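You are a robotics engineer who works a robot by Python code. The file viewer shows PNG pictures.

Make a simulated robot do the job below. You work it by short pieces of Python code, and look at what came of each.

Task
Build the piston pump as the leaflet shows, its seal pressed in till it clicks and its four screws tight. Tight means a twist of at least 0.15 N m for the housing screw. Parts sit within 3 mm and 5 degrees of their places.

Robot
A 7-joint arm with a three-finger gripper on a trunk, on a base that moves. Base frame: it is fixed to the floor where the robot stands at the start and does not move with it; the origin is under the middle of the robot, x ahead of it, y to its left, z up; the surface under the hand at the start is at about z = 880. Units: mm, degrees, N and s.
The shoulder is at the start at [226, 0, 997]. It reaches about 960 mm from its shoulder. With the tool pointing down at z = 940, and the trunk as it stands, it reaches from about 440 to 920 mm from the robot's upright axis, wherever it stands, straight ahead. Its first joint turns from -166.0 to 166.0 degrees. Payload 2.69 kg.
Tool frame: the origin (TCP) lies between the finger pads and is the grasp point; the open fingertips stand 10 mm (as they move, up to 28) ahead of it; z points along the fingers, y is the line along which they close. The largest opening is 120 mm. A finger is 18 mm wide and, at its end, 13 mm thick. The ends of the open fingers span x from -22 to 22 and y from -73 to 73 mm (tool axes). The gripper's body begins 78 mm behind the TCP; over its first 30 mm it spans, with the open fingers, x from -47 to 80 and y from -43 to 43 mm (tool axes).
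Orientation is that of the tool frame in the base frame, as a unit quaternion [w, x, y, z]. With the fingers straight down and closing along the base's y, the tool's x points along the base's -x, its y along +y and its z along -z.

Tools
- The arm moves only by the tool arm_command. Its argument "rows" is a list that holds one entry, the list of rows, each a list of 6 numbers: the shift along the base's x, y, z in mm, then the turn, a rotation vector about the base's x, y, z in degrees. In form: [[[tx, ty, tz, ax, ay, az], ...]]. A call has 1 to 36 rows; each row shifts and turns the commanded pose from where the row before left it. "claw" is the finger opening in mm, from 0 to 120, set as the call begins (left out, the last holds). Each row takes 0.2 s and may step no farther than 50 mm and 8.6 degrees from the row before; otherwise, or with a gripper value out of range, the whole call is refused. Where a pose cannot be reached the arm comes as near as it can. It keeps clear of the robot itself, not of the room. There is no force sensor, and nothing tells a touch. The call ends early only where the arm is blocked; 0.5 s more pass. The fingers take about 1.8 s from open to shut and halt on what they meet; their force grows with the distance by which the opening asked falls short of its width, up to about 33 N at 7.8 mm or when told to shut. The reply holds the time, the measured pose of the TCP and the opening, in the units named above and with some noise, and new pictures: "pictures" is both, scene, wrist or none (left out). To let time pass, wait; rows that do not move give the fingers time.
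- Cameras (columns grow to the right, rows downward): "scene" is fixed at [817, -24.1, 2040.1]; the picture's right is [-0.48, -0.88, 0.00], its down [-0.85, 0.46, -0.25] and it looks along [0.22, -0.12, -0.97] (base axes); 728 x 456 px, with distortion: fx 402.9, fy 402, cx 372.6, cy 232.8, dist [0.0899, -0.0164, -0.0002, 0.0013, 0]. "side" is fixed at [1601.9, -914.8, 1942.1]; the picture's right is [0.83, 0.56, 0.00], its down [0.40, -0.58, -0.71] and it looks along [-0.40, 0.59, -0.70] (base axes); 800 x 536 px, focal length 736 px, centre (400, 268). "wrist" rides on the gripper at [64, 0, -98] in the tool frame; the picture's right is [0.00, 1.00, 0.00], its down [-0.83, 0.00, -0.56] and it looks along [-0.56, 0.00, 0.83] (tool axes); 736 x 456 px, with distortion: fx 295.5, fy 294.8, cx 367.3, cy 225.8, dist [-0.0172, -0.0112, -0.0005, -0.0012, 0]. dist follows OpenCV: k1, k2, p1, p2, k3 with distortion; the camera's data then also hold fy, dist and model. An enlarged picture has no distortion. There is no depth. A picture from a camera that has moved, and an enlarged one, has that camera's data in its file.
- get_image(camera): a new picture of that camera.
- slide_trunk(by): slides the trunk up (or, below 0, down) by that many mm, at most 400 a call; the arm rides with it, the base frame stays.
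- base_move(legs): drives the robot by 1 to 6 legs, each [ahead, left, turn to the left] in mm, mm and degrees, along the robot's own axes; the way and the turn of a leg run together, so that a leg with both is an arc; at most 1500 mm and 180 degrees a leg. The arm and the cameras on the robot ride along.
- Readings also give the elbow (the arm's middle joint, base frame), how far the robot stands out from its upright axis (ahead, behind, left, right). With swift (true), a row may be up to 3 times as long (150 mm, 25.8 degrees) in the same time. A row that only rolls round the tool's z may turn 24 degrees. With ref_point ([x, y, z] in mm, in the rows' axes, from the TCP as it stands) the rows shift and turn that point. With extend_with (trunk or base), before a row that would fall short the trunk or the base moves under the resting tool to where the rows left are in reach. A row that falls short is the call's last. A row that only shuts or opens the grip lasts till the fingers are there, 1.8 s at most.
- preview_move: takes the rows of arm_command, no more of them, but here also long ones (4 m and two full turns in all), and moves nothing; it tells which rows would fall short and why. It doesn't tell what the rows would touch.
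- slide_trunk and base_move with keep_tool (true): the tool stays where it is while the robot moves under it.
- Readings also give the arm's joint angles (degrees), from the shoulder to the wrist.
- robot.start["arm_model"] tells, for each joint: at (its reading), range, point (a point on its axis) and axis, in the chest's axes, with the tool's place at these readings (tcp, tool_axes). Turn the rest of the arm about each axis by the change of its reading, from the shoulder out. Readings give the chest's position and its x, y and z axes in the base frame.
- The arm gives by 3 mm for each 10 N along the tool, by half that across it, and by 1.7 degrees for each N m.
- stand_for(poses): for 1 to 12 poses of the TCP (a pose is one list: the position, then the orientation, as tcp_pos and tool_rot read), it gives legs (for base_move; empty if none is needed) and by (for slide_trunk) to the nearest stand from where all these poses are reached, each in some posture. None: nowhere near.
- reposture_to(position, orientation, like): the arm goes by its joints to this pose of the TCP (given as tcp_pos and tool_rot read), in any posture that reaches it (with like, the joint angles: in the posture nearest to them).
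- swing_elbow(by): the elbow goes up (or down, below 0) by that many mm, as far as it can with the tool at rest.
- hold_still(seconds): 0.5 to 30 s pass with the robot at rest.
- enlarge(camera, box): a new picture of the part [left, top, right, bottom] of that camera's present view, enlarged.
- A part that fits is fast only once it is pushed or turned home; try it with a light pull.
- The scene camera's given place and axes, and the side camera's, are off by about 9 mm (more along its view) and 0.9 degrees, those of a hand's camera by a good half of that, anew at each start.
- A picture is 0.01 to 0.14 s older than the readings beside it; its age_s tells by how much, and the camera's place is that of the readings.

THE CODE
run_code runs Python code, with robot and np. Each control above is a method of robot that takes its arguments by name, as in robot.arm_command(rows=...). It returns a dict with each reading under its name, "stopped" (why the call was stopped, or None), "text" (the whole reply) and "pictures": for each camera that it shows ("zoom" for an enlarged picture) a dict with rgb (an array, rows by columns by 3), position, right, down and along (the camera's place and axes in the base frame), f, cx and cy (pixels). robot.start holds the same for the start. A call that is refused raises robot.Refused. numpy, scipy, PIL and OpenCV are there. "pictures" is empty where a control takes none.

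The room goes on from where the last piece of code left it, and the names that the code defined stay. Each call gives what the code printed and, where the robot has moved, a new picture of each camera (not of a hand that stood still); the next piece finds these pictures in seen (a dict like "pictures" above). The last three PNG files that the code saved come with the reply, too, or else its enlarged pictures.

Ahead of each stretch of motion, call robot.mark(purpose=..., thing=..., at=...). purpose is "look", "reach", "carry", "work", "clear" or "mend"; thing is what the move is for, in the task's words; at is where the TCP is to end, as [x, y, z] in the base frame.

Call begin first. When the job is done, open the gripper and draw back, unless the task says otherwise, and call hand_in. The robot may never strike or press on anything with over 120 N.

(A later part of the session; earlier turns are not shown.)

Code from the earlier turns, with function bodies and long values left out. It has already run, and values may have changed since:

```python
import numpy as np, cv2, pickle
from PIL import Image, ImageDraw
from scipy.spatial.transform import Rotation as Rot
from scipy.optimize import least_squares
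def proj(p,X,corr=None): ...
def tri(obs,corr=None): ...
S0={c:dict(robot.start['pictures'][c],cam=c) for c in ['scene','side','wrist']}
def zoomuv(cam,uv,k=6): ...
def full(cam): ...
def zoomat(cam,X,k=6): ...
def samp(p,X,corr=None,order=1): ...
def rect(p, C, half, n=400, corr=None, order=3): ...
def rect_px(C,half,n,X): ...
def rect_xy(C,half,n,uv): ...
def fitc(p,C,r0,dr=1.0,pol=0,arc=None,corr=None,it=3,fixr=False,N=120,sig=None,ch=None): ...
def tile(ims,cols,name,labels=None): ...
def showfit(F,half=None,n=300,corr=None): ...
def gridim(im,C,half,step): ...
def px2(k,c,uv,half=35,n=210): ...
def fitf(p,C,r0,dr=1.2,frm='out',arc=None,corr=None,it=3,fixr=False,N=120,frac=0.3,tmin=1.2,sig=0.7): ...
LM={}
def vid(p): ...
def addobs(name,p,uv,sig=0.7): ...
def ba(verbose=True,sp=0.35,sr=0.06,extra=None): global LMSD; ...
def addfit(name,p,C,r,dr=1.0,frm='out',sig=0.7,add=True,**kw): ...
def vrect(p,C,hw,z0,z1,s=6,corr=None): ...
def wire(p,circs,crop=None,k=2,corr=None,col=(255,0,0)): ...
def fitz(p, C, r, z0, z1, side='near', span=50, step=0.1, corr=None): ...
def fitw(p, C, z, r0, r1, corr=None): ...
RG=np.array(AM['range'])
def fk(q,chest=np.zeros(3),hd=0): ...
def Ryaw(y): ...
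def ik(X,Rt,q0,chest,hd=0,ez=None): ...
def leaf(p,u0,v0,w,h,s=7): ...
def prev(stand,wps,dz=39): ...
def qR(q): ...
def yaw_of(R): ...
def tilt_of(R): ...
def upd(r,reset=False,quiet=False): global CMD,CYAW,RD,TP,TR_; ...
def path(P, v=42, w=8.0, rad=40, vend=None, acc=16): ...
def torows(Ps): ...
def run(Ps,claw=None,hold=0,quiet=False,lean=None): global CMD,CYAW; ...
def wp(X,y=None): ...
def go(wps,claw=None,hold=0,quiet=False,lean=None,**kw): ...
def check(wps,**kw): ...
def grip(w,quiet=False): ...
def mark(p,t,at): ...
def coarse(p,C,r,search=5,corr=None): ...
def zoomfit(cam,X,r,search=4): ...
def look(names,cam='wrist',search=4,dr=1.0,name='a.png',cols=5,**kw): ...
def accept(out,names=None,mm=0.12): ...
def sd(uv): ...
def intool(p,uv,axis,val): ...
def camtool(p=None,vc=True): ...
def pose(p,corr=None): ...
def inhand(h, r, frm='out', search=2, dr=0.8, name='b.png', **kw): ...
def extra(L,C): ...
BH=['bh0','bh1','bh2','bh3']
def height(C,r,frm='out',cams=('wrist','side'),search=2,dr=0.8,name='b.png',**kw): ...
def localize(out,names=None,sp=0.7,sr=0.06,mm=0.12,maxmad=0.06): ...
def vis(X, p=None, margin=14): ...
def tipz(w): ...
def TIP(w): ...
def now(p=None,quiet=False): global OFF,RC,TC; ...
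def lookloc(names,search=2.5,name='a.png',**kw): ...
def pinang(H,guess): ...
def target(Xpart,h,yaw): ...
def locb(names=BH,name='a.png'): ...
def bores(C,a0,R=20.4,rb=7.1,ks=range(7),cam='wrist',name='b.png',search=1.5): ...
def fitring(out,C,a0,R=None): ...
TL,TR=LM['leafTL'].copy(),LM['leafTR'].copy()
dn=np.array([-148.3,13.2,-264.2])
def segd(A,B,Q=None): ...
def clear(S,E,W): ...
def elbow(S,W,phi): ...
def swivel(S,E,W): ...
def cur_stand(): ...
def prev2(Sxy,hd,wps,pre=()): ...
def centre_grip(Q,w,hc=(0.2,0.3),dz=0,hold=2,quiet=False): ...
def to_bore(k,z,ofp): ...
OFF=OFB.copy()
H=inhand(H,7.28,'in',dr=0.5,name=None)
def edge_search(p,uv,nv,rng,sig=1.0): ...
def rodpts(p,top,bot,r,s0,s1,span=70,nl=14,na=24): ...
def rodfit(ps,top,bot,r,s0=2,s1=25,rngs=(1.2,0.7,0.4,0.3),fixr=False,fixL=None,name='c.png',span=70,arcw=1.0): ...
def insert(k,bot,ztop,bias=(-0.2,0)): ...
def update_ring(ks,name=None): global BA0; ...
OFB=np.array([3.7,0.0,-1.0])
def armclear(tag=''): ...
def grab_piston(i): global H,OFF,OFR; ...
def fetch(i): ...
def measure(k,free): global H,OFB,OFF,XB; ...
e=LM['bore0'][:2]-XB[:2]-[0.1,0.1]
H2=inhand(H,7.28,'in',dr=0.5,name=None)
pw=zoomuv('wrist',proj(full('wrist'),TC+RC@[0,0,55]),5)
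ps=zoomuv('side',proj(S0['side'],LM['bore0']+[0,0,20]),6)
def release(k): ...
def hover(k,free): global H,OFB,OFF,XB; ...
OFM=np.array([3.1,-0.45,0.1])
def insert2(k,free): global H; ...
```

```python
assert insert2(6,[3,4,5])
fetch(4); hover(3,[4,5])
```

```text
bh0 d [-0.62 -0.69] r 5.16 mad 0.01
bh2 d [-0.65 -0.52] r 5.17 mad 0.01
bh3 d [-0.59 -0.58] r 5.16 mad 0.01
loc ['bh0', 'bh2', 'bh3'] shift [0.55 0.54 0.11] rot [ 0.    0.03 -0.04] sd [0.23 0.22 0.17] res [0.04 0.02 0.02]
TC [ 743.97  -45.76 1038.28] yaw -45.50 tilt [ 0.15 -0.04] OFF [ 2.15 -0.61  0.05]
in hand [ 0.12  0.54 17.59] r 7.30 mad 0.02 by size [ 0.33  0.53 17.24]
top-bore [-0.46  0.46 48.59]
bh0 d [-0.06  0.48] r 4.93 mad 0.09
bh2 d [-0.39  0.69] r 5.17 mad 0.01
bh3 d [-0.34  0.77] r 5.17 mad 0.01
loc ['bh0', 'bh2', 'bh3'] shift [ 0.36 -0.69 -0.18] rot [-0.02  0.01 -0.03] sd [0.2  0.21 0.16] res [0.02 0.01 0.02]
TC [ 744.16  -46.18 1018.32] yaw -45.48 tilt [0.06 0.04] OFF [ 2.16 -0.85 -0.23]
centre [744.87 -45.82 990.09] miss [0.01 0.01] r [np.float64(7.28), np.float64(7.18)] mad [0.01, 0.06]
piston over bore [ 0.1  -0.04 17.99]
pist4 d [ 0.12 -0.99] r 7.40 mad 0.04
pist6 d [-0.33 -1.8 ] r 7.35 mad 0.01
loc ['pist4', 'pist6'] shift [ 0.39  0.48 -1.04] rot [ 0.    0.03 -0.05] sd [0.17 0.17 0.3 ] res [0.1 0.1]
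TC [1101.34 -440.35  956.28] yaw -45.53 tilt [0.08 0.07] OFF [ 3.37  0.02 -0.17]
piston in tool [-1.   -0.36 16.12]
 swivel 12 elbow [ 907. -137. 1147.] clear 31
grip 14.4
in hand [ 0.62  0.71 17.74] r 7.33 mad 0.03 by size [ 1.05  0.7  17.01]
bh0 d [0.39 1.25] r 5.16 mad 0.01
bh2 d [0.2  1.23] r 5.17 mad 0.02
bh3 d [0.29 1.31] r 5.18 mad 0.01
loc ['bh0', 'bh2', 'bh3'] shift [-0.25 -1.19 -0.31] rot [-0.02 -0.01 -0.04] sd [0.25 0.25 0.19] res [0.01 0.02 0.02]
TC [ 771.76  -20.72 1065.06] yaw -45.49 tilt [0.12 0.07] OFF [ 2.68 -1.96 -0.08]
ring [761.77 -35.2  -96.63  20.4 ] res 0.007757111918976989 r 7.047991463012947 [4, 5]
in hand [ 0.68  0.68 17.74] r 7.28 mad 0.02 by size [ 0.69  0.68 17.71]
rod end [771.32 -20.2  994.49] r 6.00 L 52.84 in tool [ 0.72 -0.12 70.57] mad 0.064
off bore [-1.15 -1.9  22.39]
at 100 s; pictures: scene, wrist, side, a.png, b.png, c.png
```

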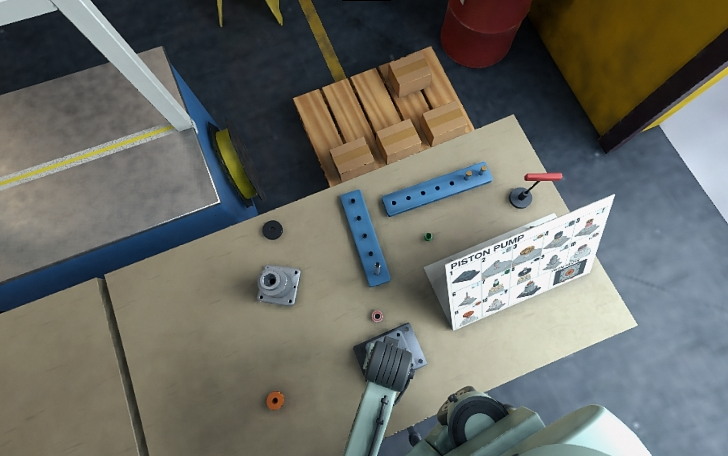

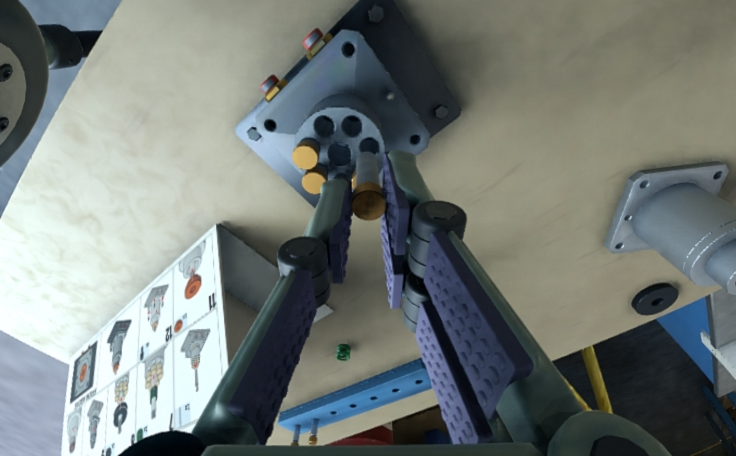

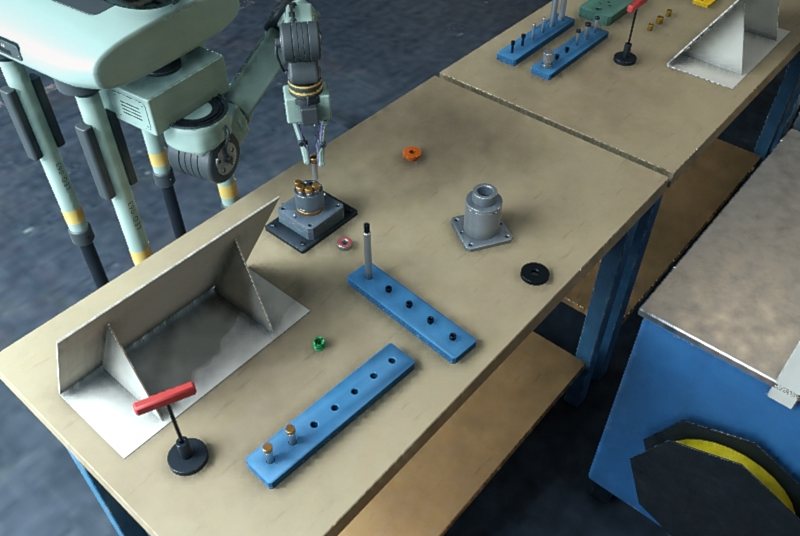

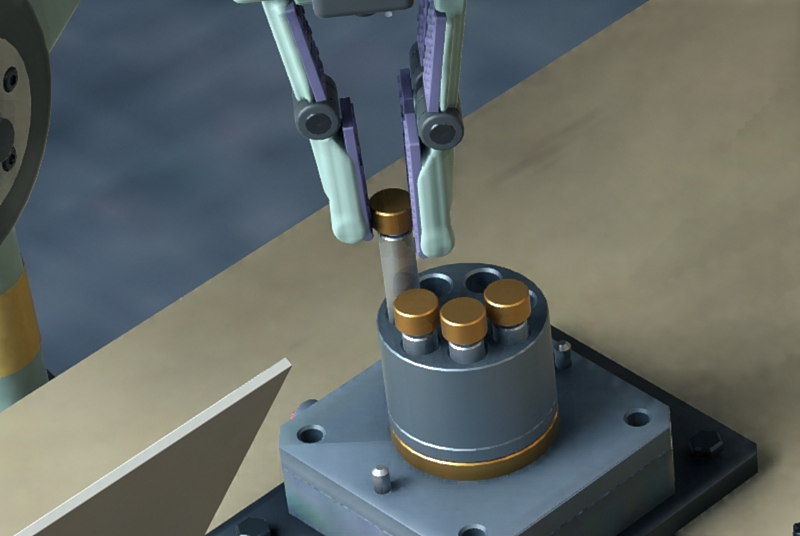

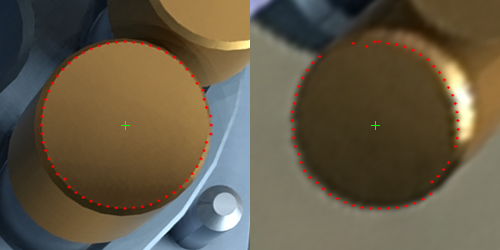

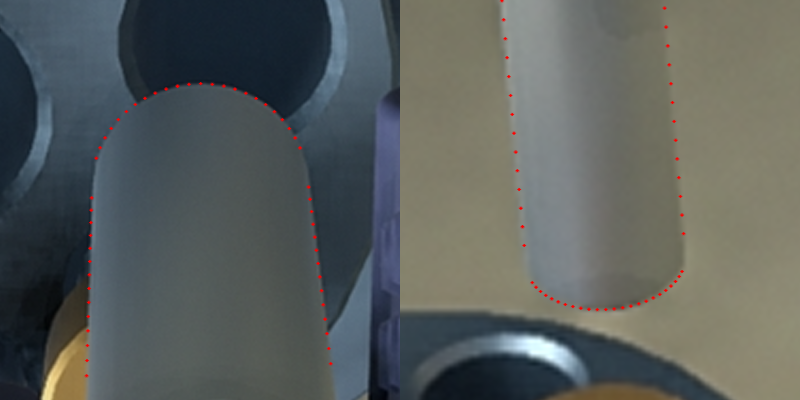

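```python
OFM=np.array([2.6,-0.55,0.0])
assert insert2(3,[4,5])
Q=LM['pist5']; mark('reach','piston',[Q[0],Q[1],958])
go([wp([CMD[0],CMD[1],1050]),wp([930,-15,1050]),wp([1090,-70,1040]),wp([1145,-405,1000])],rad=[22,70,90],claw=30)
Pj=armclear()
r=robot.swing_elbow(by=float(1228-Pj[3][2])); upd(r); print(r['text']); Pj=armclear()
```

```text
bh0 d [-0.25 -0.03] r 5.16 mad 0.02
bh2 d [-0.34  0.1 ] r 5.16 mad 0.01
bh3 d [-0.25  0.03] r 5.17 mad 0.01
loc ['bh0', 'bh2', 'bh3'] shift [0.26 0.   0.04] rot [-0.    0.01 -0.04] sd [0.22 0.22 0.17] res [0.03 0.04 0.01]
TC [ 772.58  -18.77 1038.18] yaw -45.48 tilt [0.16 0.06] OFF [ 2.31 -1.21 -0.03]
in hand [ 0.69  0.68 17.74] r 7.29 mad 0.02 by size [ 0.74  0.68 17.65]
top-bore [ 0.16  0.53 48.34]
bh0 d [ 0.84 -1.09] r 5.38 mad 0.09
bh2 d [-0.73  1.1 ] r 5.15 mad 0.01
bh3 d [-0.72  0.97] r 5.16 mad 0.01
loc ['bh2', 'bh3'] shift [ 0.68 -0.87  0.27] rot [-0.02  0.   -0.01] sd [0.2  0.24 0.24] res [0.01 0.  ]
TC [ 772.9   -19.23 1019.33] yaw -45.46 tilt [0.08 0.1 ] OFF [ 2.69 -1.46  0.69]
centre [772.25 -18.55 990.12] miss [0. 0.] r [np.float64(7.28), np.float64(7.17)] mad [0.02, 0.06]
piston over bore [-0.22 -0.24 18.02]
t 107.6 tcp [1146.5 -405.1 1000.4] yaw -45.43 tilt [0.04 0.11] | err [ 1.5 -0.1  0.4] 0.11 | grip 29.8 elbow [901.8, -152.2, 1160.6] q [-0.3, 110.6, 93.4, 51.0, -108.2, -100.4, -5.9] chest [462.4, -122.2, 1036.9] 
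 swivel 12 elbow [ 901. -152. 1162.] clear 25
t 108.8 tcp [1146.2 -405.3 1000.8] yaw -45.43 tilt [ 0.21 -0.09] | err [ 1.2 -0.3  0.8] 0.11 | grip 29.8 elbow [872.6, -167.8, 1212.2] q [3.6, 122.3, 120.6, 51.1, -133.3, -90.0, 0.3] chest [462.8, -120.6, 1036.0] 
t: 108.8
tcp_pos: [1146.2, -405.3, 1000.8]
tool_rot: [0.002, 0.386, 0.922, 0.0]
grip_width: 29.8
joint angles: [3.6, 122.3, 120.6, 51.1, -133.3, -90.0, 0.3]
elbow: [872.6, -167.8, 1212.2]
trunk travel left (down, up): [-613.0, 0.0]
robot x, y, heading: [334.6, -122.3, 0.3]
stands out: [859.0, 306.0, 306.0, 341.0]
chest position: [462.8, -120.6, 1036.0]
chest axes: [[1.0, 0.0085, 0.0001], [-0.0085, 1.0, 0.0], [-0.0001, 0.0, 1.0]]
 swivel 40 elbow [ 875. -167. 1213.] clear 35
at 109 s; pictures: scene, wrist, side, a.png, b.png
```

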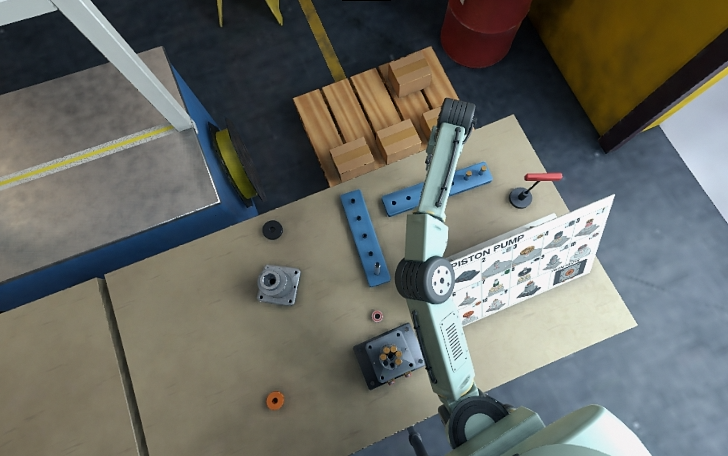

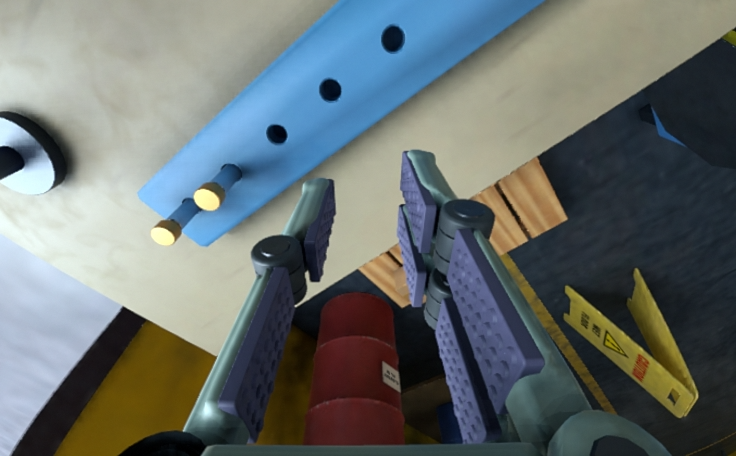

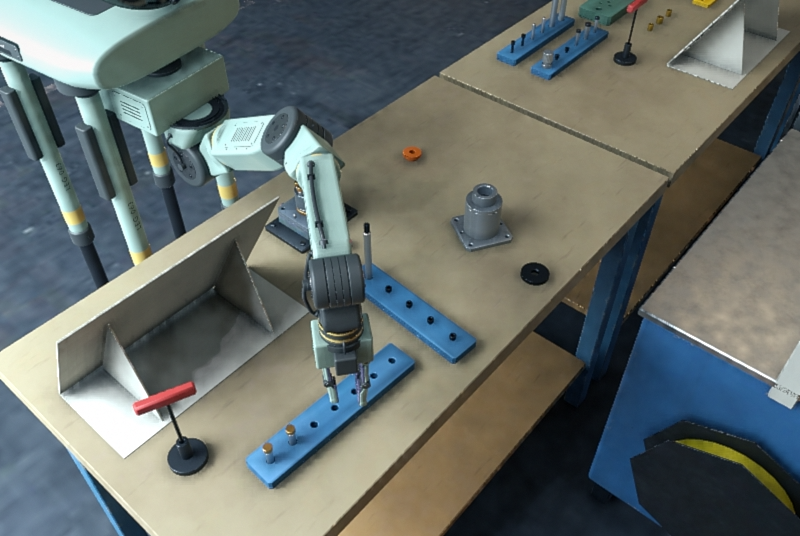

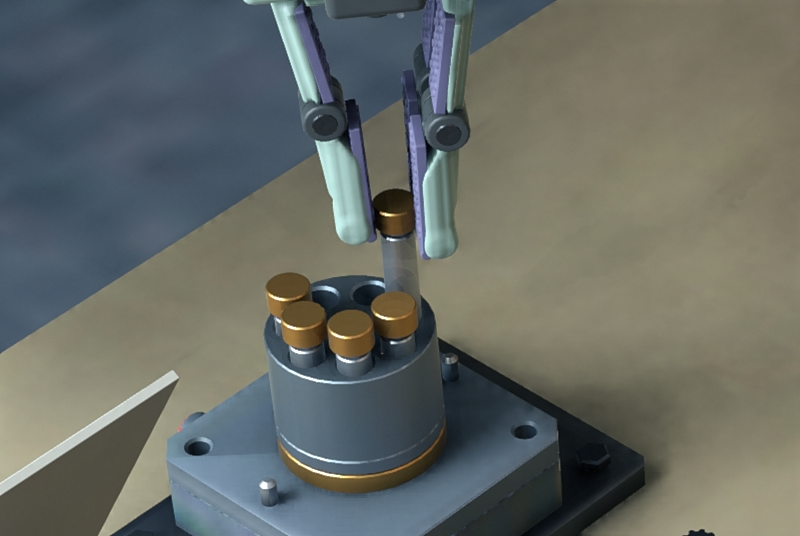

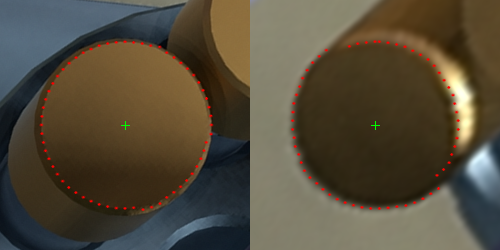

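```python
HD=0.4
p_,R_,Pj,A_=fk(RD['joint angles'],RD['chest position'],HD); print(Pj,A_,p_)
def cylpts(C,ax,r,h0,h1,n=36):
    u=np.cross(ax,[0,0,1.]); u/=np.linalg.norm(u); v=np.cross(ax,u); a=np.linspace(0,2*np.pi,n,endpoint=False)
    return np.vstack([C+ax*h+r*(np.cos(a)[:,None]*u+np.sin(a)[:,None]*v) for h in (h0,h1)])
def overlay(cam,X,k):
    p=zoomuv(cam,proj(S0[cam],X),k); im=p['rgb'].copy()
    for pts,c in [(cylpts(Pj[3],A_[3],47,-45,45),(255,0,0)),(cylpts(Pj[2],A_[2],44,60,190),(255,255,0)),(cylpts(Pj[4],A_[4],42,-60,-10),(0,0,255)),(cylpts(Pj[4],A_[4],33,40,180),(255,0,255))]:
        for u in proj(p,pts): cv2.circle(im,(int(u[0]),int(u[1])),1,c,-1)
    return cv2.resize(im,None,fx=1.5,fy=1.5)
Image.fromarray(overlay('scene',Pj[3],1.8)).save('a.png'); Image.fromarray(overlay('side',Pj[3],2.8)).save('b.png')
```

```text
[[ 562.8  -119.9  1136.  ]
 [ 562.8  -119.9  1036.  ]
 [ 653.98 -124.97 1093.7 ]
 [ 874.53 -167.79 1213.18]
 [ 973.79 -231.57 1237.45]
 [1146.11 -405.39 1237.57]
 [1146.15 -405.4  1167.57]] [[ 0.    0.   -1.  ]
 [-0.06 -1.    0.  ]
 [ 0.84 -0.05  0.53]
 [ 0.49  0.48 -0.73]
 [ 0.7  -0.71  0.  ]
 [-0.71 -0.7  -0.  ]
 [ 0.   -0.   -1.  ]] [1146.24 -405.42 1002.17]
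at 109 s; pictures: a.png, b.png
```

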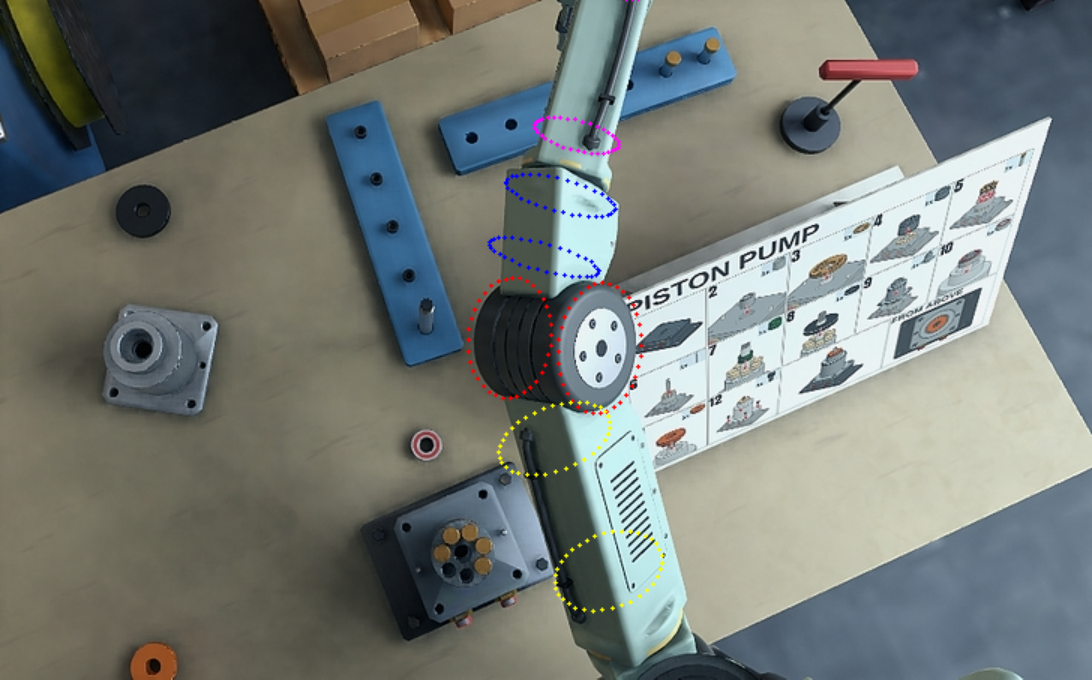

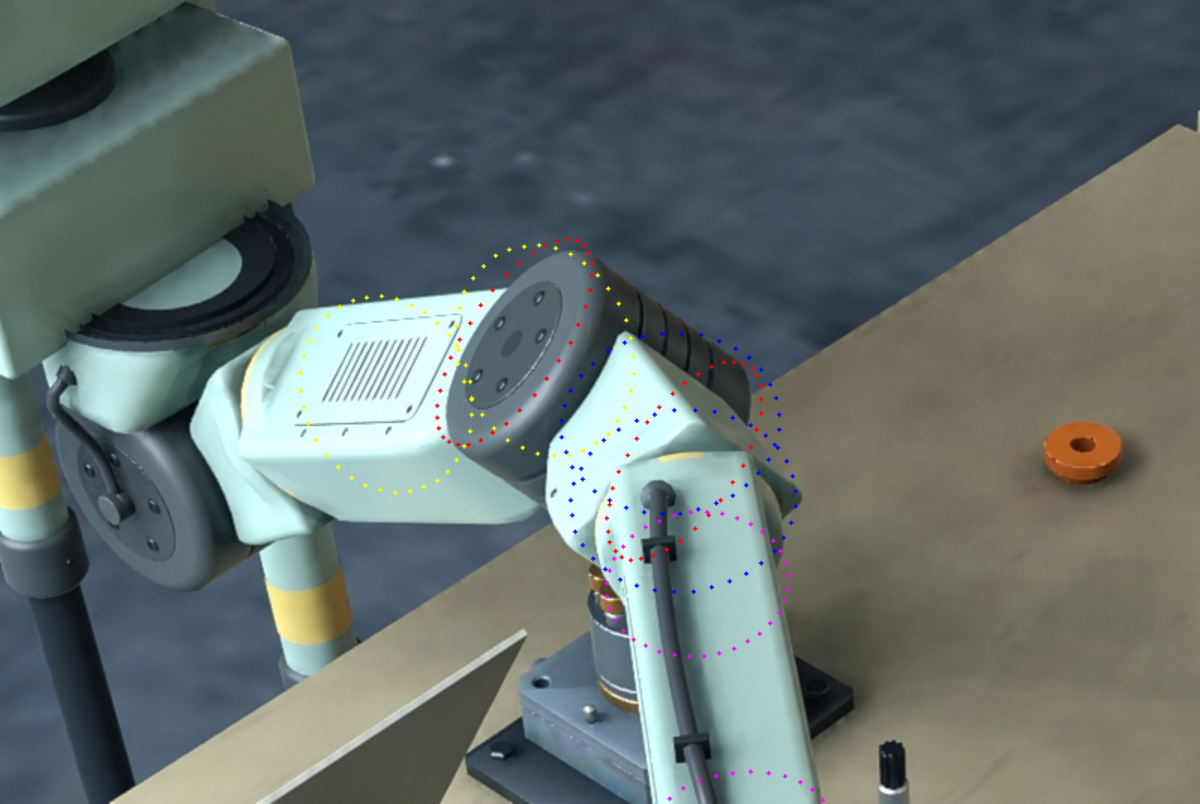

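```python
uu,vv=np.meshgrid(np.linspace(0,1,170),np.linspace(0,0.6,40)); LP=(TL+uu[...,None]*(TR-TL)+vv[...,None]*dn).reshape(-1,3)
def clear2(Pj,A):
    d=LP-Pj[3]; h=d@A[3]; rr=np.linalg.norm(d-h[:,None]*A[3],axis=1)
    e=np.hypot(np.maximum(abs(h)-40,0),np.maximum(rr-41,0)).min()-5
    ua=Pj[2]+(Pj[3]-Pj[2])*0.85
    return np.array([segd(Pj[2],ua)-46,e,segd(Pj[3]+(Pj[4]-Pj[3])*0.3,Pj[4])-45,segd(Pj[4],Pj[5])-36,segd(Pj[5],Pj[5]+A[6]*110)-52])
def ikj(X,Rt,q0,chest,hd,j,val):
    def f(q):
        p,R,P,A=fk(q,chest,hd); return np.r_[p-X,Rot.from_matrix(R@Rt.T).as_rotvec()*300,(q[j]-val)*3]
    s=least_squares(f,np.clip(q0,RG[:,0]+.01,RG[:,1]-.01),bounds=(RG[:,0],RG[:,1]),max_nfev=60); return s.x,np.linalg.norm(s.fun)
q0=np.array(RD['joint angles']); ch=np.array(RD['chest position'])
print(clear2(Pj,A_))
for dS in [(0,0),(30,0),(45,30),(45,60),(0,-60),(-30,-150)]:
    print('stand shift',dS)
    for n in ['pist5','pist6']:
        s=''
        for j3 in (60,75,90,105,120,135,145):
            q,er=ikj(np.array([*LM[n][:2],957.6]),Ryaw(-45.5),q0,ch+[*dS,0],HD,2,j3)
            p_,R_,Pq,Aq=fk(q,ch+[*dS,0],HD); s+=' | j3 %d j2 %.0f ez %.0f c %.0f%s'%(j3,q[1],Pq[3][2],clear2(Pq,Aq).min(),'!' if er>1 else '')
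        print(' ',n,'j4 %.0f'%q[3],s)
```

```text
[ 52.77  48.18  47.42  93.87 227.98]
stand shift (0, 0)
  pist5 j4 50  | j3 60 j2 90 ez 1052 c -0 | j3 75 j2 97 ez 1091 c 10 | j3 90 j2 106 ez 1133 c 8 | j3 105 j2 114 ez 1172 c 6 | j3 120 j2 120 ez 1203 c 14 | j3 135 j2 124 ez 1217 c 15! | j3 145 j2 124 ez 1214 c 13!
  pist6 j4 49  | j3 60 j2 91 ez 1063 c -39 | j3 75 j2 98 ez 1094 c -34 | j3 90 j2 105 ez 1127 c -31 | j3 105 j2 111 ez 1157 c -14 | j3 120 j2 117 ez 1183 c -5 | j3 135 j2 122 ez 1203 c 3 | j3 145 j2 124 ez 1213 c 16
stand shift (30, 0)
  pist5 j4 51  | j3 60 j2 89 ez 1044 c 22! | j3 75 j2 97 ez 1090 c 31 | j3 90 j2 107 ez 1141 c 32 | j3 105 j2 116 ez 1188 c 30 | j3 120 j2 124 ez 1223 c 38! | j3 135 j2 124 ez 1218 c 18! | j3 145 j2 124 ez 1214 c 9!
  pist6 j4 50  | j3 60 j2 89 ez 1050 c -14 | j3 75 j2 97 ez 1091 c -6 | j3 90 j2 106 ez 1134 c -8 | j3 105 j2 114 ez 1173 c -11 | j3 120 j2 121 ez 1205 c 5 | j3 135 j2 124 ez 1217 c 11! | j3 145 j2 124 ez 1214 c 9!
stand shift (45, 30)
  pist5 j4 51  | j3 60 j2 89 ez 1046 c 36! | j3 75 j2 97 ez 1090 c 44 | j3 90 j2 107 ez 1139 c 44 | j3 105 j2 116 ez 1184 c 38 | j3 120 j2 123 ez 1219 c 42 | j3 135 j2 124 ez 1218 c 22! | j3 145 j2 124 ez 1214 c 14!
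  pist6 j4 49  | j3 60 j2 90 ez 1055 c -1 | j3 75 j2 97 ez 1092 c 5 | j3 90 j2 105 ez 1131 c 2 | j3 105 j2 113 ez 1168 c -6 | j3 120 j2 119 ez 1198 c 3 | j3 135 j2 124 ez 1217 c 13! | j3 145 j2 124 ez 1214 c 9!
stand shift (45, 60)
  pist5 j4 50  | j3 60 j2 90 ez 1052 c 37 | j3 75 j2 97 ez 1091 c 44 | j3 90 j2 106 ez 1133 c 42 | j3 105 j2 113 ez 1171 c 36 | j3 120 j2 120 ez 1202 c 37 | j3 135 j2 124 ez 1217 c 33! | j3 145 j2 124 ez 1214 c 20!
  pist6 j4 46  | j3 60 j2 92 ez 1067 c -6 | j3 75 j2 98 ez 1095 c -3 | j3 90 j2 104 ez 1125 c -7 | j3 105 j2 110 ez 1153 c -11 | j3 120 j2 116 ez 1177 c -8 | j3 135 j2 120 ez 1196 c -5 | j3 145 j2 123 ez 1205 c 0
stand shift (0, -60)
  pist5 j4 52  | j3 60 j2 88 ez 1043 c -9! | j3 75 j2 97 ez 1090 c 4 | j3 90 j2 107 ez 1144 c 10 | j3 105 j2 117 ez 1193 c 16 | j3 120 j2 124 ez 1223 c 22! | j3 135 j2 124 ez 1218 c 13! | j3 145 j2 124 ez 1214 c 10!
  pist6 j4 50  | j3 60 j2 89 ez 1047 c -41! | j3 75 j2 97 ez 1090 c -31 | j3 90 j2 106 ez 1138 c -28 | j3 105 j2 115 ez 1181 c -9 | j3 120 j2 123 ez 1216 c 11 | j3 135 j2 124 ez 1217 c 13! | j3 145 j2 124 ez 1214 c 11!
stand shift (-30, -150)
  pist5 j4 52  | j3 60 j2 88 ez 1041 c -45! | j3 75 j2 97 ez 1090 c -29 | j3 90 j2 108 ez 1149 c -26 | j3 105 j2 119 ez 1201 c 7 | j3 120 j2 124 ez 1224 c 28! | j3 135 j2 124 ez 1219 c 19! | j3 145 j2 124 ez 1215 c 14!
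  pist6 j4 52  | j3 60 j2 88 ez 1043 c -45! | j3 75 j2 97 ez 1090 c -45 | j3 90 j2 108 ez 1145 c -21 | j3 105 j2 117 ez 1193 c -3 | j3 120 j2 124 ez 1223 c 25! | j3 135 j2 124 ez 1218 c 18! | j3 145 j2 124 ez 1214 c 15!
at 109 s; pictures: none, as the robot has not moved
```

```python
def Rlean(yaw,lean):  # the wrist leans towards the tool's +x (the camera's side)
    return Ryaw(yaw)@Rot.from_euler('y',-lean,degrees=True).as_matrix()
Rt=Rlean(-99.5,15); print(Rt)
for n,leans in [('pist5',(0,6,10,14)),('pist6',(10,14,18,22))]:
    for ln in leans:
        Rt=Rlean(-99.5,ln)
        for dz in (0,35):
            X=LM[n]+[0,0,dz]-Rt@[0,0,17.5]; s=''
            for j3 in (75,90,105,120):
                q,er=ikj(X,Rt,q0,ch,HD,2,j3); p_,R_,Pq,Aq=fk(q,ch,HD); s+=' | j3 %d j2 %.0f j6 %.0f c %.0f%s'%(j3,q[1],q[5],clear2(Pq,Aq).min(),'!' if er>1 else '')
            print(n,ln,dz,'j4 %.0f'%q[3],s)
```

```text
[[ 0.16  0.99 -0.04]
 [ 0.95 -0.17 -0.26]
 [-0.26  0.   -0.97]]
pist5 0 0 j4 58  | j3 75 j2 97 j6 -107 c 10 | j3 90 j2 106 j6 -98 c 8 | j3 105 j2 114 j6 -91 c 6 | j3 120 j2 120 j6 -85 c 14
pist5 0 35 j4 54  | j3 75 j2 101 j6 -109 c -1 | j3 90 j2 109 j6 -101 c -1 | j3 105 j2 116 j6 -94 c 3 | j3 120 j2 122 j6 -88 c 15
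pist5 6 0 j4 62  | j3 75 j2 97 j6 -102 c 32 | j3 90 j2 106 j6 -93 c 26 | j3 105 j2 115 j6 -85 c 24 | j3 120 j2 122 j6 -79 c 34
pist5 6 35 j4 58  | j3 75 j2 101 j6 -103 c 24 | j3 90 j2 109 j6 -95 c 20 | j3 105 j2 117 j6 -88 c 28 | j3 120 j2 124 j6 -83 c 39
pist5 10 0 j4 64  | j3 75 j2 97 j6 -98 c 46 | j3 90 j2 106 j6 -89 c 39 | j3 105 j2 115 j6 -81 c 36 | j3 120 j2 123 j6 -75 c 43
pist5 10 35 j4 60  | j3 75 j2 101 j6 -100 c 37 | j3 90 j2 109 j6 -91 c 33 | j3 105 j2 118 j6 -84 c 40 | j3 120 j2 124 j6 -80 c 48!
pist5 14 0 j4 67  | j3 75 j2 96 j6 -95 c 60 | j3 90 j2 106 j6 -85 c 51 | j3 105 j2 116 j6 -77 c 47 | j3 120 j2 124 j6 -71 c 51
pist5 14 35 j4 61  | j3 75 j2 100 j6 -96 c 50 | j3 90 j2 110 j6 -88 c 46 | j3 105 j2 118 j6 -80 c 51 | j3 120 j2 124 j6 -77 c 53!
pist6 10 0 j4 58  | j3 75 j2 97 j6 -98 c 9 | j3 90 j2 105 j6 -90 c 7 | j3 105 j2 113 j6 -83 c 4 | j3 120 j2 120 j6 -77 c 11
pist6 10 35 j4 54  | j3 75 j2 101 j6 -100 c -2 | j3 90 j2 108 j6 -93 c -2 | j3 105 j2 116 j6 -86 c 2 | j3 120 j2 122 j6 -81 c 13
pist6 14 0 j4 61  | j3 75 j2 96 j6 -95 c 24 | j3 90 j2 105 j6 -86 c 20 | j3 105 j2 114 j6 -79 c 16 | j3 120 j2 121 j6 -73 c 26
pist6 14 35 j4 57  | j3 75 j2 100 j6 -97 c 15 | j3 90 j2 108 j6 -89 c 12 | j3 105 j2 116 j6 -82 c 20 | j3 120 j2 123 j6 -77 c 29
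pist6 18 0 j4 64  | j3 75 j2 96 j6 -91 c 39 | j3 90 j2 105 j6 -82 c 33 | j3 105 j2 114 j6 -74 c 27 | j3 120 j2 122 j6 -69 c 34
pist6 18 35 j4 60  | j3 75 j2 100 j6 -93 c 31 | j3 90 j2 108 j6 -85 c 26 | j3 105 j2 117 j6 -78 c 31 | j3 120 j2 124 j6 -73 c 44
pist6 22 0 j4 66  | j3 75 j2 95 j6 -88 c 52 | j3 90 j2 105 j6 -78 c 46 | j3 105 j2 114 j6 -70 c 38 | j3 120 j2 122 j6 -65 c 42
pist6 22 35 j4 62  | j3 75 j2 99 j6 -89 c 46 | j3 90 j2 108 j6 -81 c 39 | j3 105 j2 117 j6 -74 c 41 | j3 120 j2 124 j6 -69 c 49!
at 109 s; pictures: none, as the robot has not moved
```

```python
lib12=r'''
CLEAN=0.0
def path5(P,v=42,w=7.6,rad=40,vend=None,acc=16):
    P=np.array(P,float); S=np.array([1,1,1,v/w,v/w]); Q=P*S
    keep=[0]+[i for i in range(1,len(Q)) if np.linalg.norm(Q[i]-Q[i-1])>1e-6]; Q=Q[keep]
    if len(Q)<2: return P[-1:]
    rads=rad if np.ndim(rad) else [rad]*len(P); pts=[Q[0]]
    for i in range(1,len(Q)-1):
        a,b=Q[i-1]-Q[i],Q[i+1]-Q[i]; la,lb=np.linalg.norm(a),np.linalg.norm(b); rr=rads[keep[i]-1]
        A=Q[i]+a/la*min(rr,la*(0.5 if i>1 else 0.7)); B=Q[i]+b/lb*min(rr,lb*(0.5 if i<len(Q)-2 else 0.7))
        for t in np.linspace(0,1,12): pts.append((1-t)**2*A+2*t*(1-t)*Q[i]+t*t*B)
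    pts.append(Q[-1]); pts=np.array(pts); d=np.diff(pts,axis=0)
    ds=np.maximum(np.linalg.norm(d[:,:3],axis=1),np.linalg.norm(d[:,3:],axis=1))+1e-9; s=np.r_[0,np.cumsum(ds)]
    g=np.linspace(0,s[-1],400); v0=min(v,6); v1=min(v,6 if vend is None else vend)
    vv=np.minimum(v,np.minimum(np.sqrt(v0**2+2*acc*g),np.sqrt(v1**2+2*acc*0.6*(s[-1]-g))))
    T=np.r_[0,np.cumsum(np.diff(g)/(0.5*(vv[1:]+vv[:-1])))]; n=max(1,int(np.ceil(T[-1])))
    si=np.interp(np.arange(1,n+1)/n*T[-1],T,g)
    return np.stack([np.interp(si,s,pts[:,k]) for k in range(5)],-1)/S
def wp(X,y=None,l=None): return [float(X[0]),float(X[1]),float(X[2]),float(CYAW if y is None else y),float(CLEAN if l is None else l)]
def torows(Ps):
    A=np.vstack([wp(CMD),Ps]); rows=[]
    for a,b in zip(A[:-1],A[1:]):
        w=np.degrees(Rot.from_matrix(Rlean(b[3],b[4])@Rlean(a[3],a[4]).T).as_rotvec())
        rows.append([float(x) for x in (*(b[:3]-a[:3]),*w)])
    return rows
def run(Ps,claw=None,hold=0,quiet=False,**kw):
    global CMD,CYAW,CLEAN
    Ps=np.array(list(Ps)+[Ps[-1]]*hold,float)
    while len(Ps):
        part,Ps=Ps[:36],Ps[36:]
        if claw is not None: kw['claw']=float(claw)
        r=robot.arm_command(rows=[torows(part)],pictures='none',**kw)
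        CMD=part[-1,:3].copy(); CYAW=float(part[-1,3]); CLEAN=float(part[-1,4])
        upd(r,quiet=quiet)
        if r['stopped'] or 'short' in r['text']: print(r['text']); return False
    return True
def go(wps,claw=None,hold=0,quiet=False,**kw): return run(path5([wp(CMD)]+list(wps),**kw),claw,hold,quiet)
def check(wps,**kw):
    rows=torows(path5([wp(CMD)]+list(wps),**kw)); print(len(rows),'rows:',robot.preview_move(rows=[rows[:36]])['text'][:500])
def simclear(wps,j3s=(80,95,110,122),start=None,**kw):
    Ps=path5([start or wp(CMD)]+list(wps),**kw); ch=np.array(RD['chest position'])
    for j3 in j3s:
        q=np.array(RD['joint angles'],float); cs=[]
        for Pk in Ps:
            if Pk[1]>-250: continue
            q,er=ikj(Pk[:3],Rlean(Pk[3],Pk[4]),q,ch,HD,2,j3); _,_,Pq,Aq=fk(q,ch,HD); cs.append(int(clear2(Pq,Aq).min()))
        print('j3',j3,cs)
def armclear(tag=''):
    p_,R_,Pj,A_=fk(RD['joint angles'],RD['chest position'],HD); print(tag,'q',RD['joint angles'],'elbow',Pj[3].round(),'clear',clear2(Pj,A_).round()); return Pj
'''
open('lib12.py','w').write(lib12); exec(lib12)
YL=-99.5; LN=11.
def hlean(ln): return np.array([-4.5*np.sin(np.radians(ln))+0.2,0.55,21.7-0.06*ln-4.5*np.cos(np.radians(ln))])
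OFR=np.array([3.7,-0.3,0.4])
Q=LM['pist5']; T=Q-Rlean(YL,LN)@hlean(LN)-OFR
w=[wp(T+[8,18,38],YL+6,LN),wp(T+[0,0,28],YL,LN),wp(T,YL,LN)]
simclear(w,rad=15); check(w,rad=15)
```

```text
j3 80 [42, 44, 48, 50, 51, 52, 52, 51, 44, 48, 52]
j3 95 [42, 45, 48, 51, 53, 54, 54, 52, 42, 41, 41]
j3 110 [46, 50, 54, 58, 60, 62, 62, 59, 49, 44, 42]
j3 122 [51, 54, 54, 54, 54, 54, 53, 52, 48, 47, 46]
11 rows: every row is in reach
at 109 s; pictures: scene, wrist, side
```

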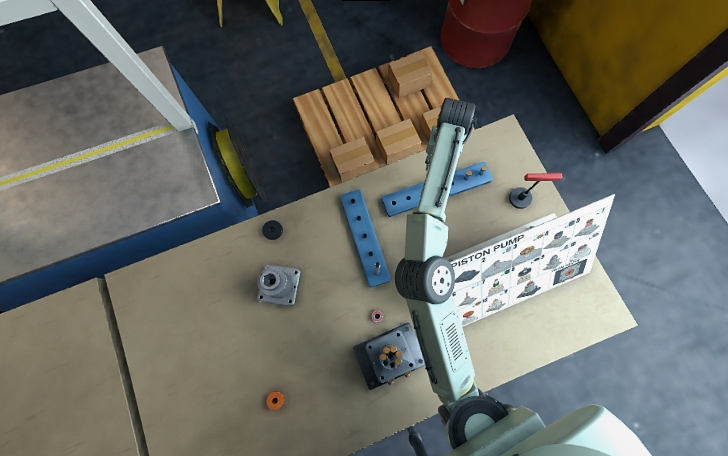

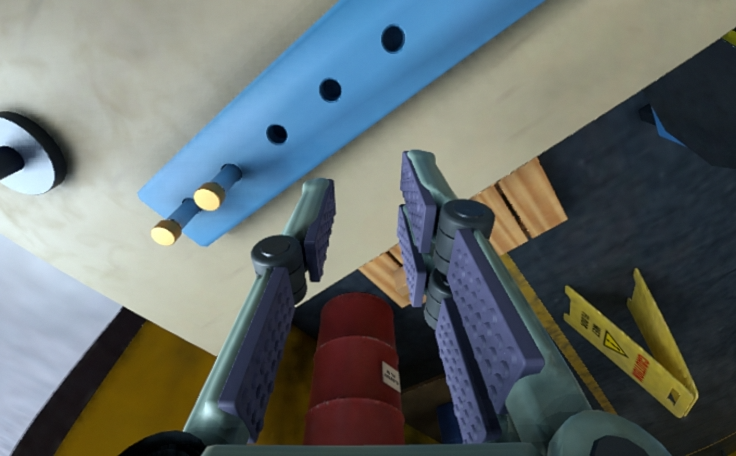

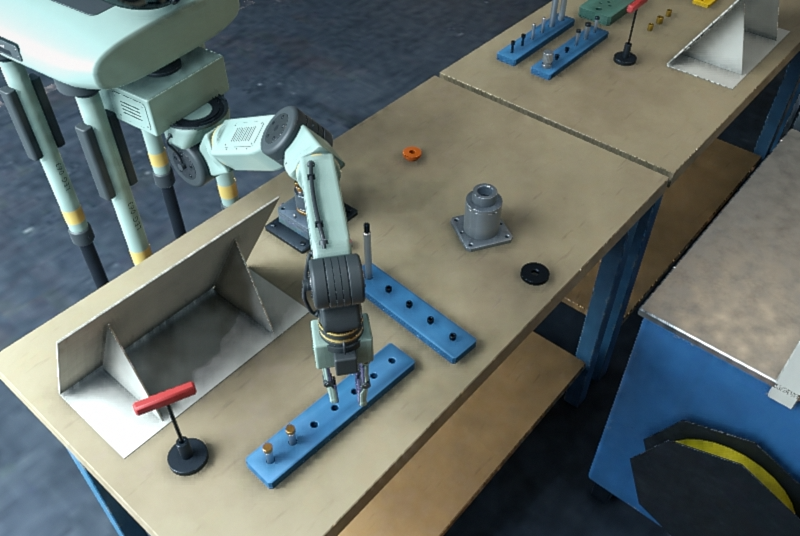

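```python
mark('reach','piston',T)
assert go(w,rad=15,claw=30,hold=1); armclear(); OFF=OFR.copy(); now()
o=lookloc(['pist5','pist6'],search=3,dr=0.6); print('piston in tool',RC.T@(Q-TC),'wanted',hlean(LN))
```

```text
t 111.6 tcp [1092.3 -482.9  957.1] yaw -99.31 tilt [ -1.52 -10.72] | err [ 1.61 -0.33  1.15] 0.19 | grip 29.8 elbow [911.7, -134.0, 1136.5] q [-2.9, 106.0, 89.5, 66.1, -110.6, -87.9, 35.5] chest [462.8, -121.6, 1037.0] 
 q [-2.9, 106.0, 89.5, 66.1, -110.6, -87.9, 35.5] elbow [ 910. -136. 1137.] clear [ 55.  56.  43.  74. 184.]
pist5 d [-0.71  0.84] r 7.30 mad 0.01
pist6 d [-0.74  0.87] r 7.30 mad 0.01
loc ['pist5', 'pist6'] shift [ 0.71 -0.62  0.19] rot [-0.    0.02 -0.  ] sd [0.16 0.16 0.5 ] res [0.03 0.03]
TC [1094.52 -483.47  956.95] yaw -99.39 tilt [ -1.41 -10.62] OFF [ 3.82 -0.9   0.99]
piston in tool [-0.05  0.22 17.1 ] wanted [-0.66  0.55 16.62]
at 112 s; pictures: scene, wrist, side, a.png
```

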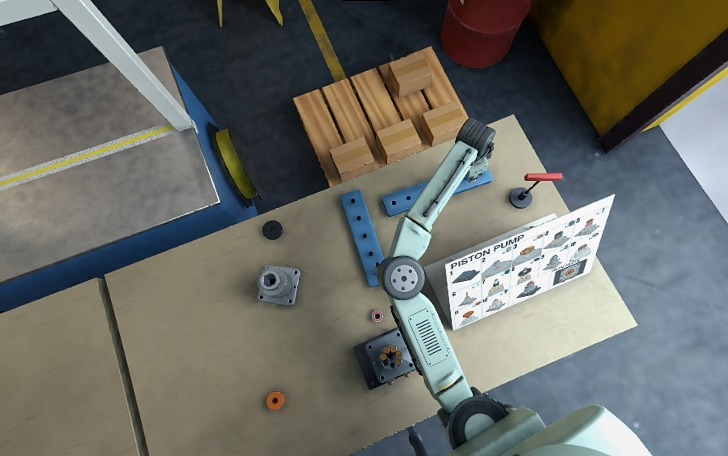

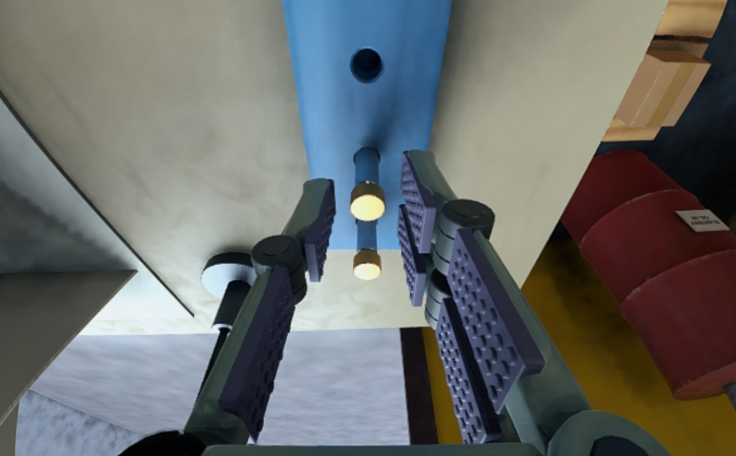

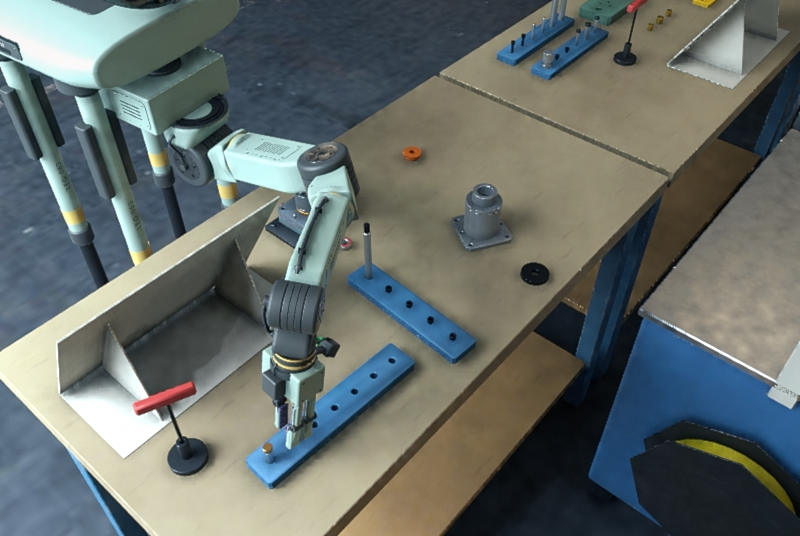

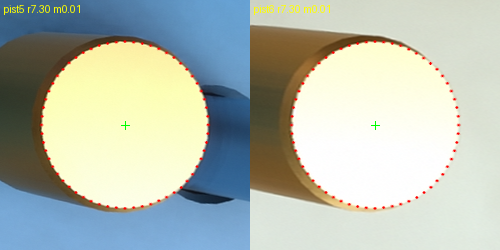

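```python
def centre_grip3(Q,w,hc,hold=2):
    d=np.clip(Q-(TC+RC@np.array(hc)),-2,2)
    run(np.array([wp(CMD+d)]),claw=w,hold=hold,quiet=True); now(); print('grip',RD['grip_width'])
centre_grip3(Q,10,hlean(LN))
o=lookloc(['pist6'],search=2,dr=0.6,name=None)
H=inhand(RC.T@(Q-TC),7.28,'in',dr=0.5,name=None); print(TC+RC@H-Q)
pw=zoomuv('wrist',(368,180),4); Image.fromarray(pw['rgb']).save('c.png')
```

```text
grip 15.2
pist6 d [-0.85  0.84] r 7.28 mad 0.01
loc ['pist6'] shift [ 0.86 -0.37  0.31] rot [-0.01  0.02 -0.  ] sd [0.2  0.22 0.69] res [0.02]
TC [1094.62 -483.28  957.08] yaw -99.38 tilt [ -1.4  -10.64] OFF [ 4.17 -1.26  1.71]
in hand [-0.12  0.4  17.25] r 7.32 mad 0.01 by size [ 0.28  0.39 16.57]
[0.27 0.07 0.  ]
at 113 s; pictures: scene, wrist, side, c.png
```

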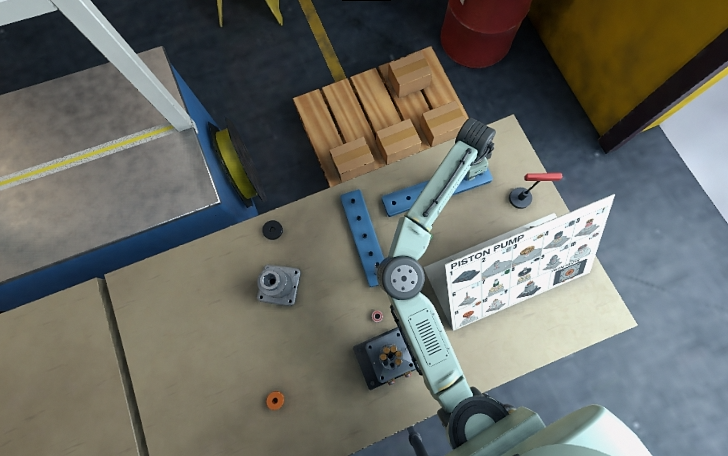

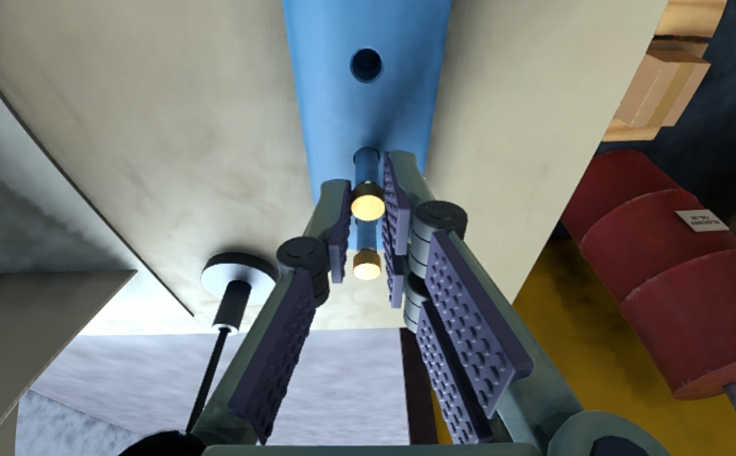

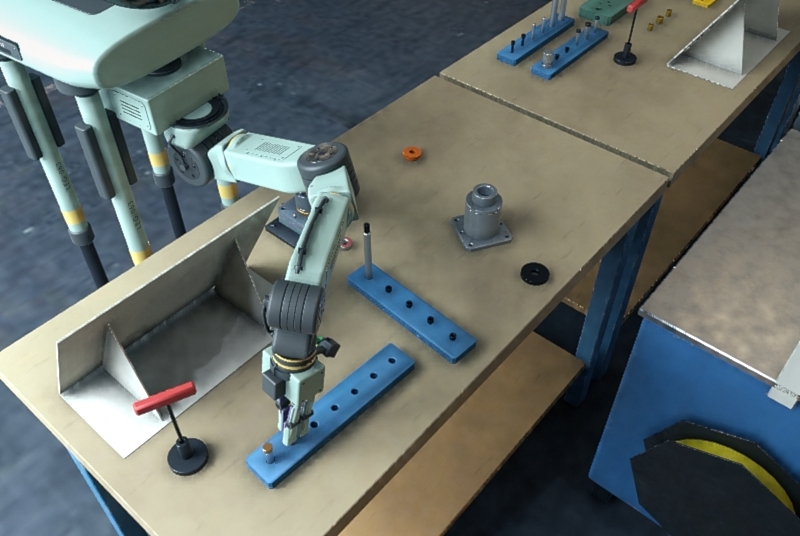

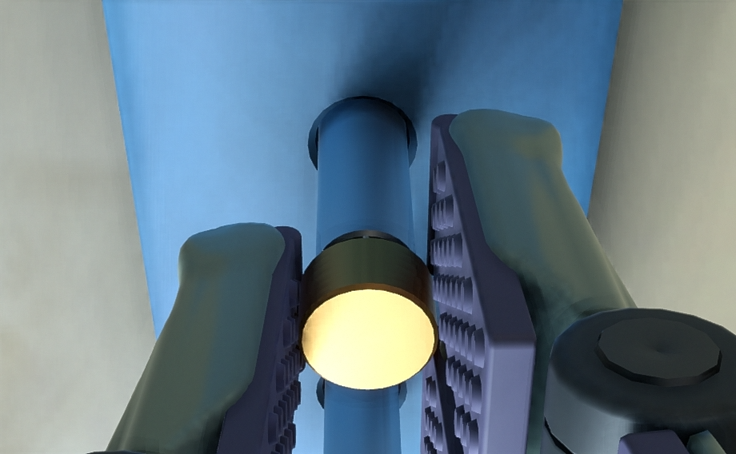

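```python
OFB=np.array([2.6,-0.9,-0.2])
def carry_lean(k):
    T=np.array([*LM['bore%d'%k][:2],990.1+5+53])-Rlean(CYAW,CLEAN)@H-OFB
    mark('carry','piston',[T[0],T[1],1021])
    return [wp(CMD+[0,0,38]),wp([1105,CMD[1]+110,1050]),wp([1085,-70,1088]),wp([930,-15,1088]),wp([T[0],T[1],1088]),wp(T)]
w=carry_lean(5); rad=[18,50,90,70,15]; simclear(w,rad=rad,j3s=(80,95)); check(w,rad=rad)
assert go(w,rad=rad,hold=1,vend=3); OFF=OFB.copy(); now()
o=locb(BH+['bore4','bore5'])
H=inhand(H,7.28,'in',dr=0.5,name=None)
top=TC+RC@H
pw=zoomuv('wrist',proj(full('wrist'),top-[0,0,35]),4); ps=zoomuv('side',proj(S0['side'],top-[0,0,35]),6)
tile([wire(pw,[(top,7.28),(top-[0,0,53],6)],k=1),wire(ps,[(top,7.28),(top-[0,0,53],6)],k=1)],2,'c.png')
```

```text
j3 80 [47, 45, 67, 90, 117, 144, 168]
j3 95 [41, 48, 73, 99, 126, 152, 172]
22 rows: every row is in reach
t 117.8 tcp [ 741.   -23.3 1065.9] yaw -99.31 tilt [ -1.52 -10.72] | err [0.52 0.9  0.69] 0.19 | grip 14.7 elbow [482.9, 214.3, 1146.8] q [-107.0, 103.8, 43.0, 133.3, -144.3, -104.6, 56.0] chest [462.9, -121.6, 1036.8] 
bh0 d [0.11 0.54] r 5.15 mad 0.01
bh1 d [0.07 0.91] r 5.37 mad 0.07
bh2 d [0.25 0.47] r 4.96 mad 0.09
bh3 d [0.25 0.54] r 5.17 mad 0.01
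bore4 d [0.16 0.6 ] r 7.03 mad 0.01
bore5 d [0.18 0.61] r 7.03 mad 0.01
loc ['bh0', 'bh1', 'bh2', 'bh3', 'bore4', 'bore5'] shift [-0.07 -0.4   0.36] rot [-0.02 -0.02 -0.02] sd [0.16 0.17 0.15] res [0.01 0.02 0.04 0.02 0.01 0.02]
TC [ 742.35  -24.95 1065.98] yaw -99.42 tilt [ -1.44 -10.68] OFF [ 1.87 -0.75  0.77]
in hand [-0.2   0.95 17.27] r 7.25 mad 0.06 by size [-0.44  0.95 17.68]
at 118 s; pictures: scene, wrist, side, a.png, c.png
```

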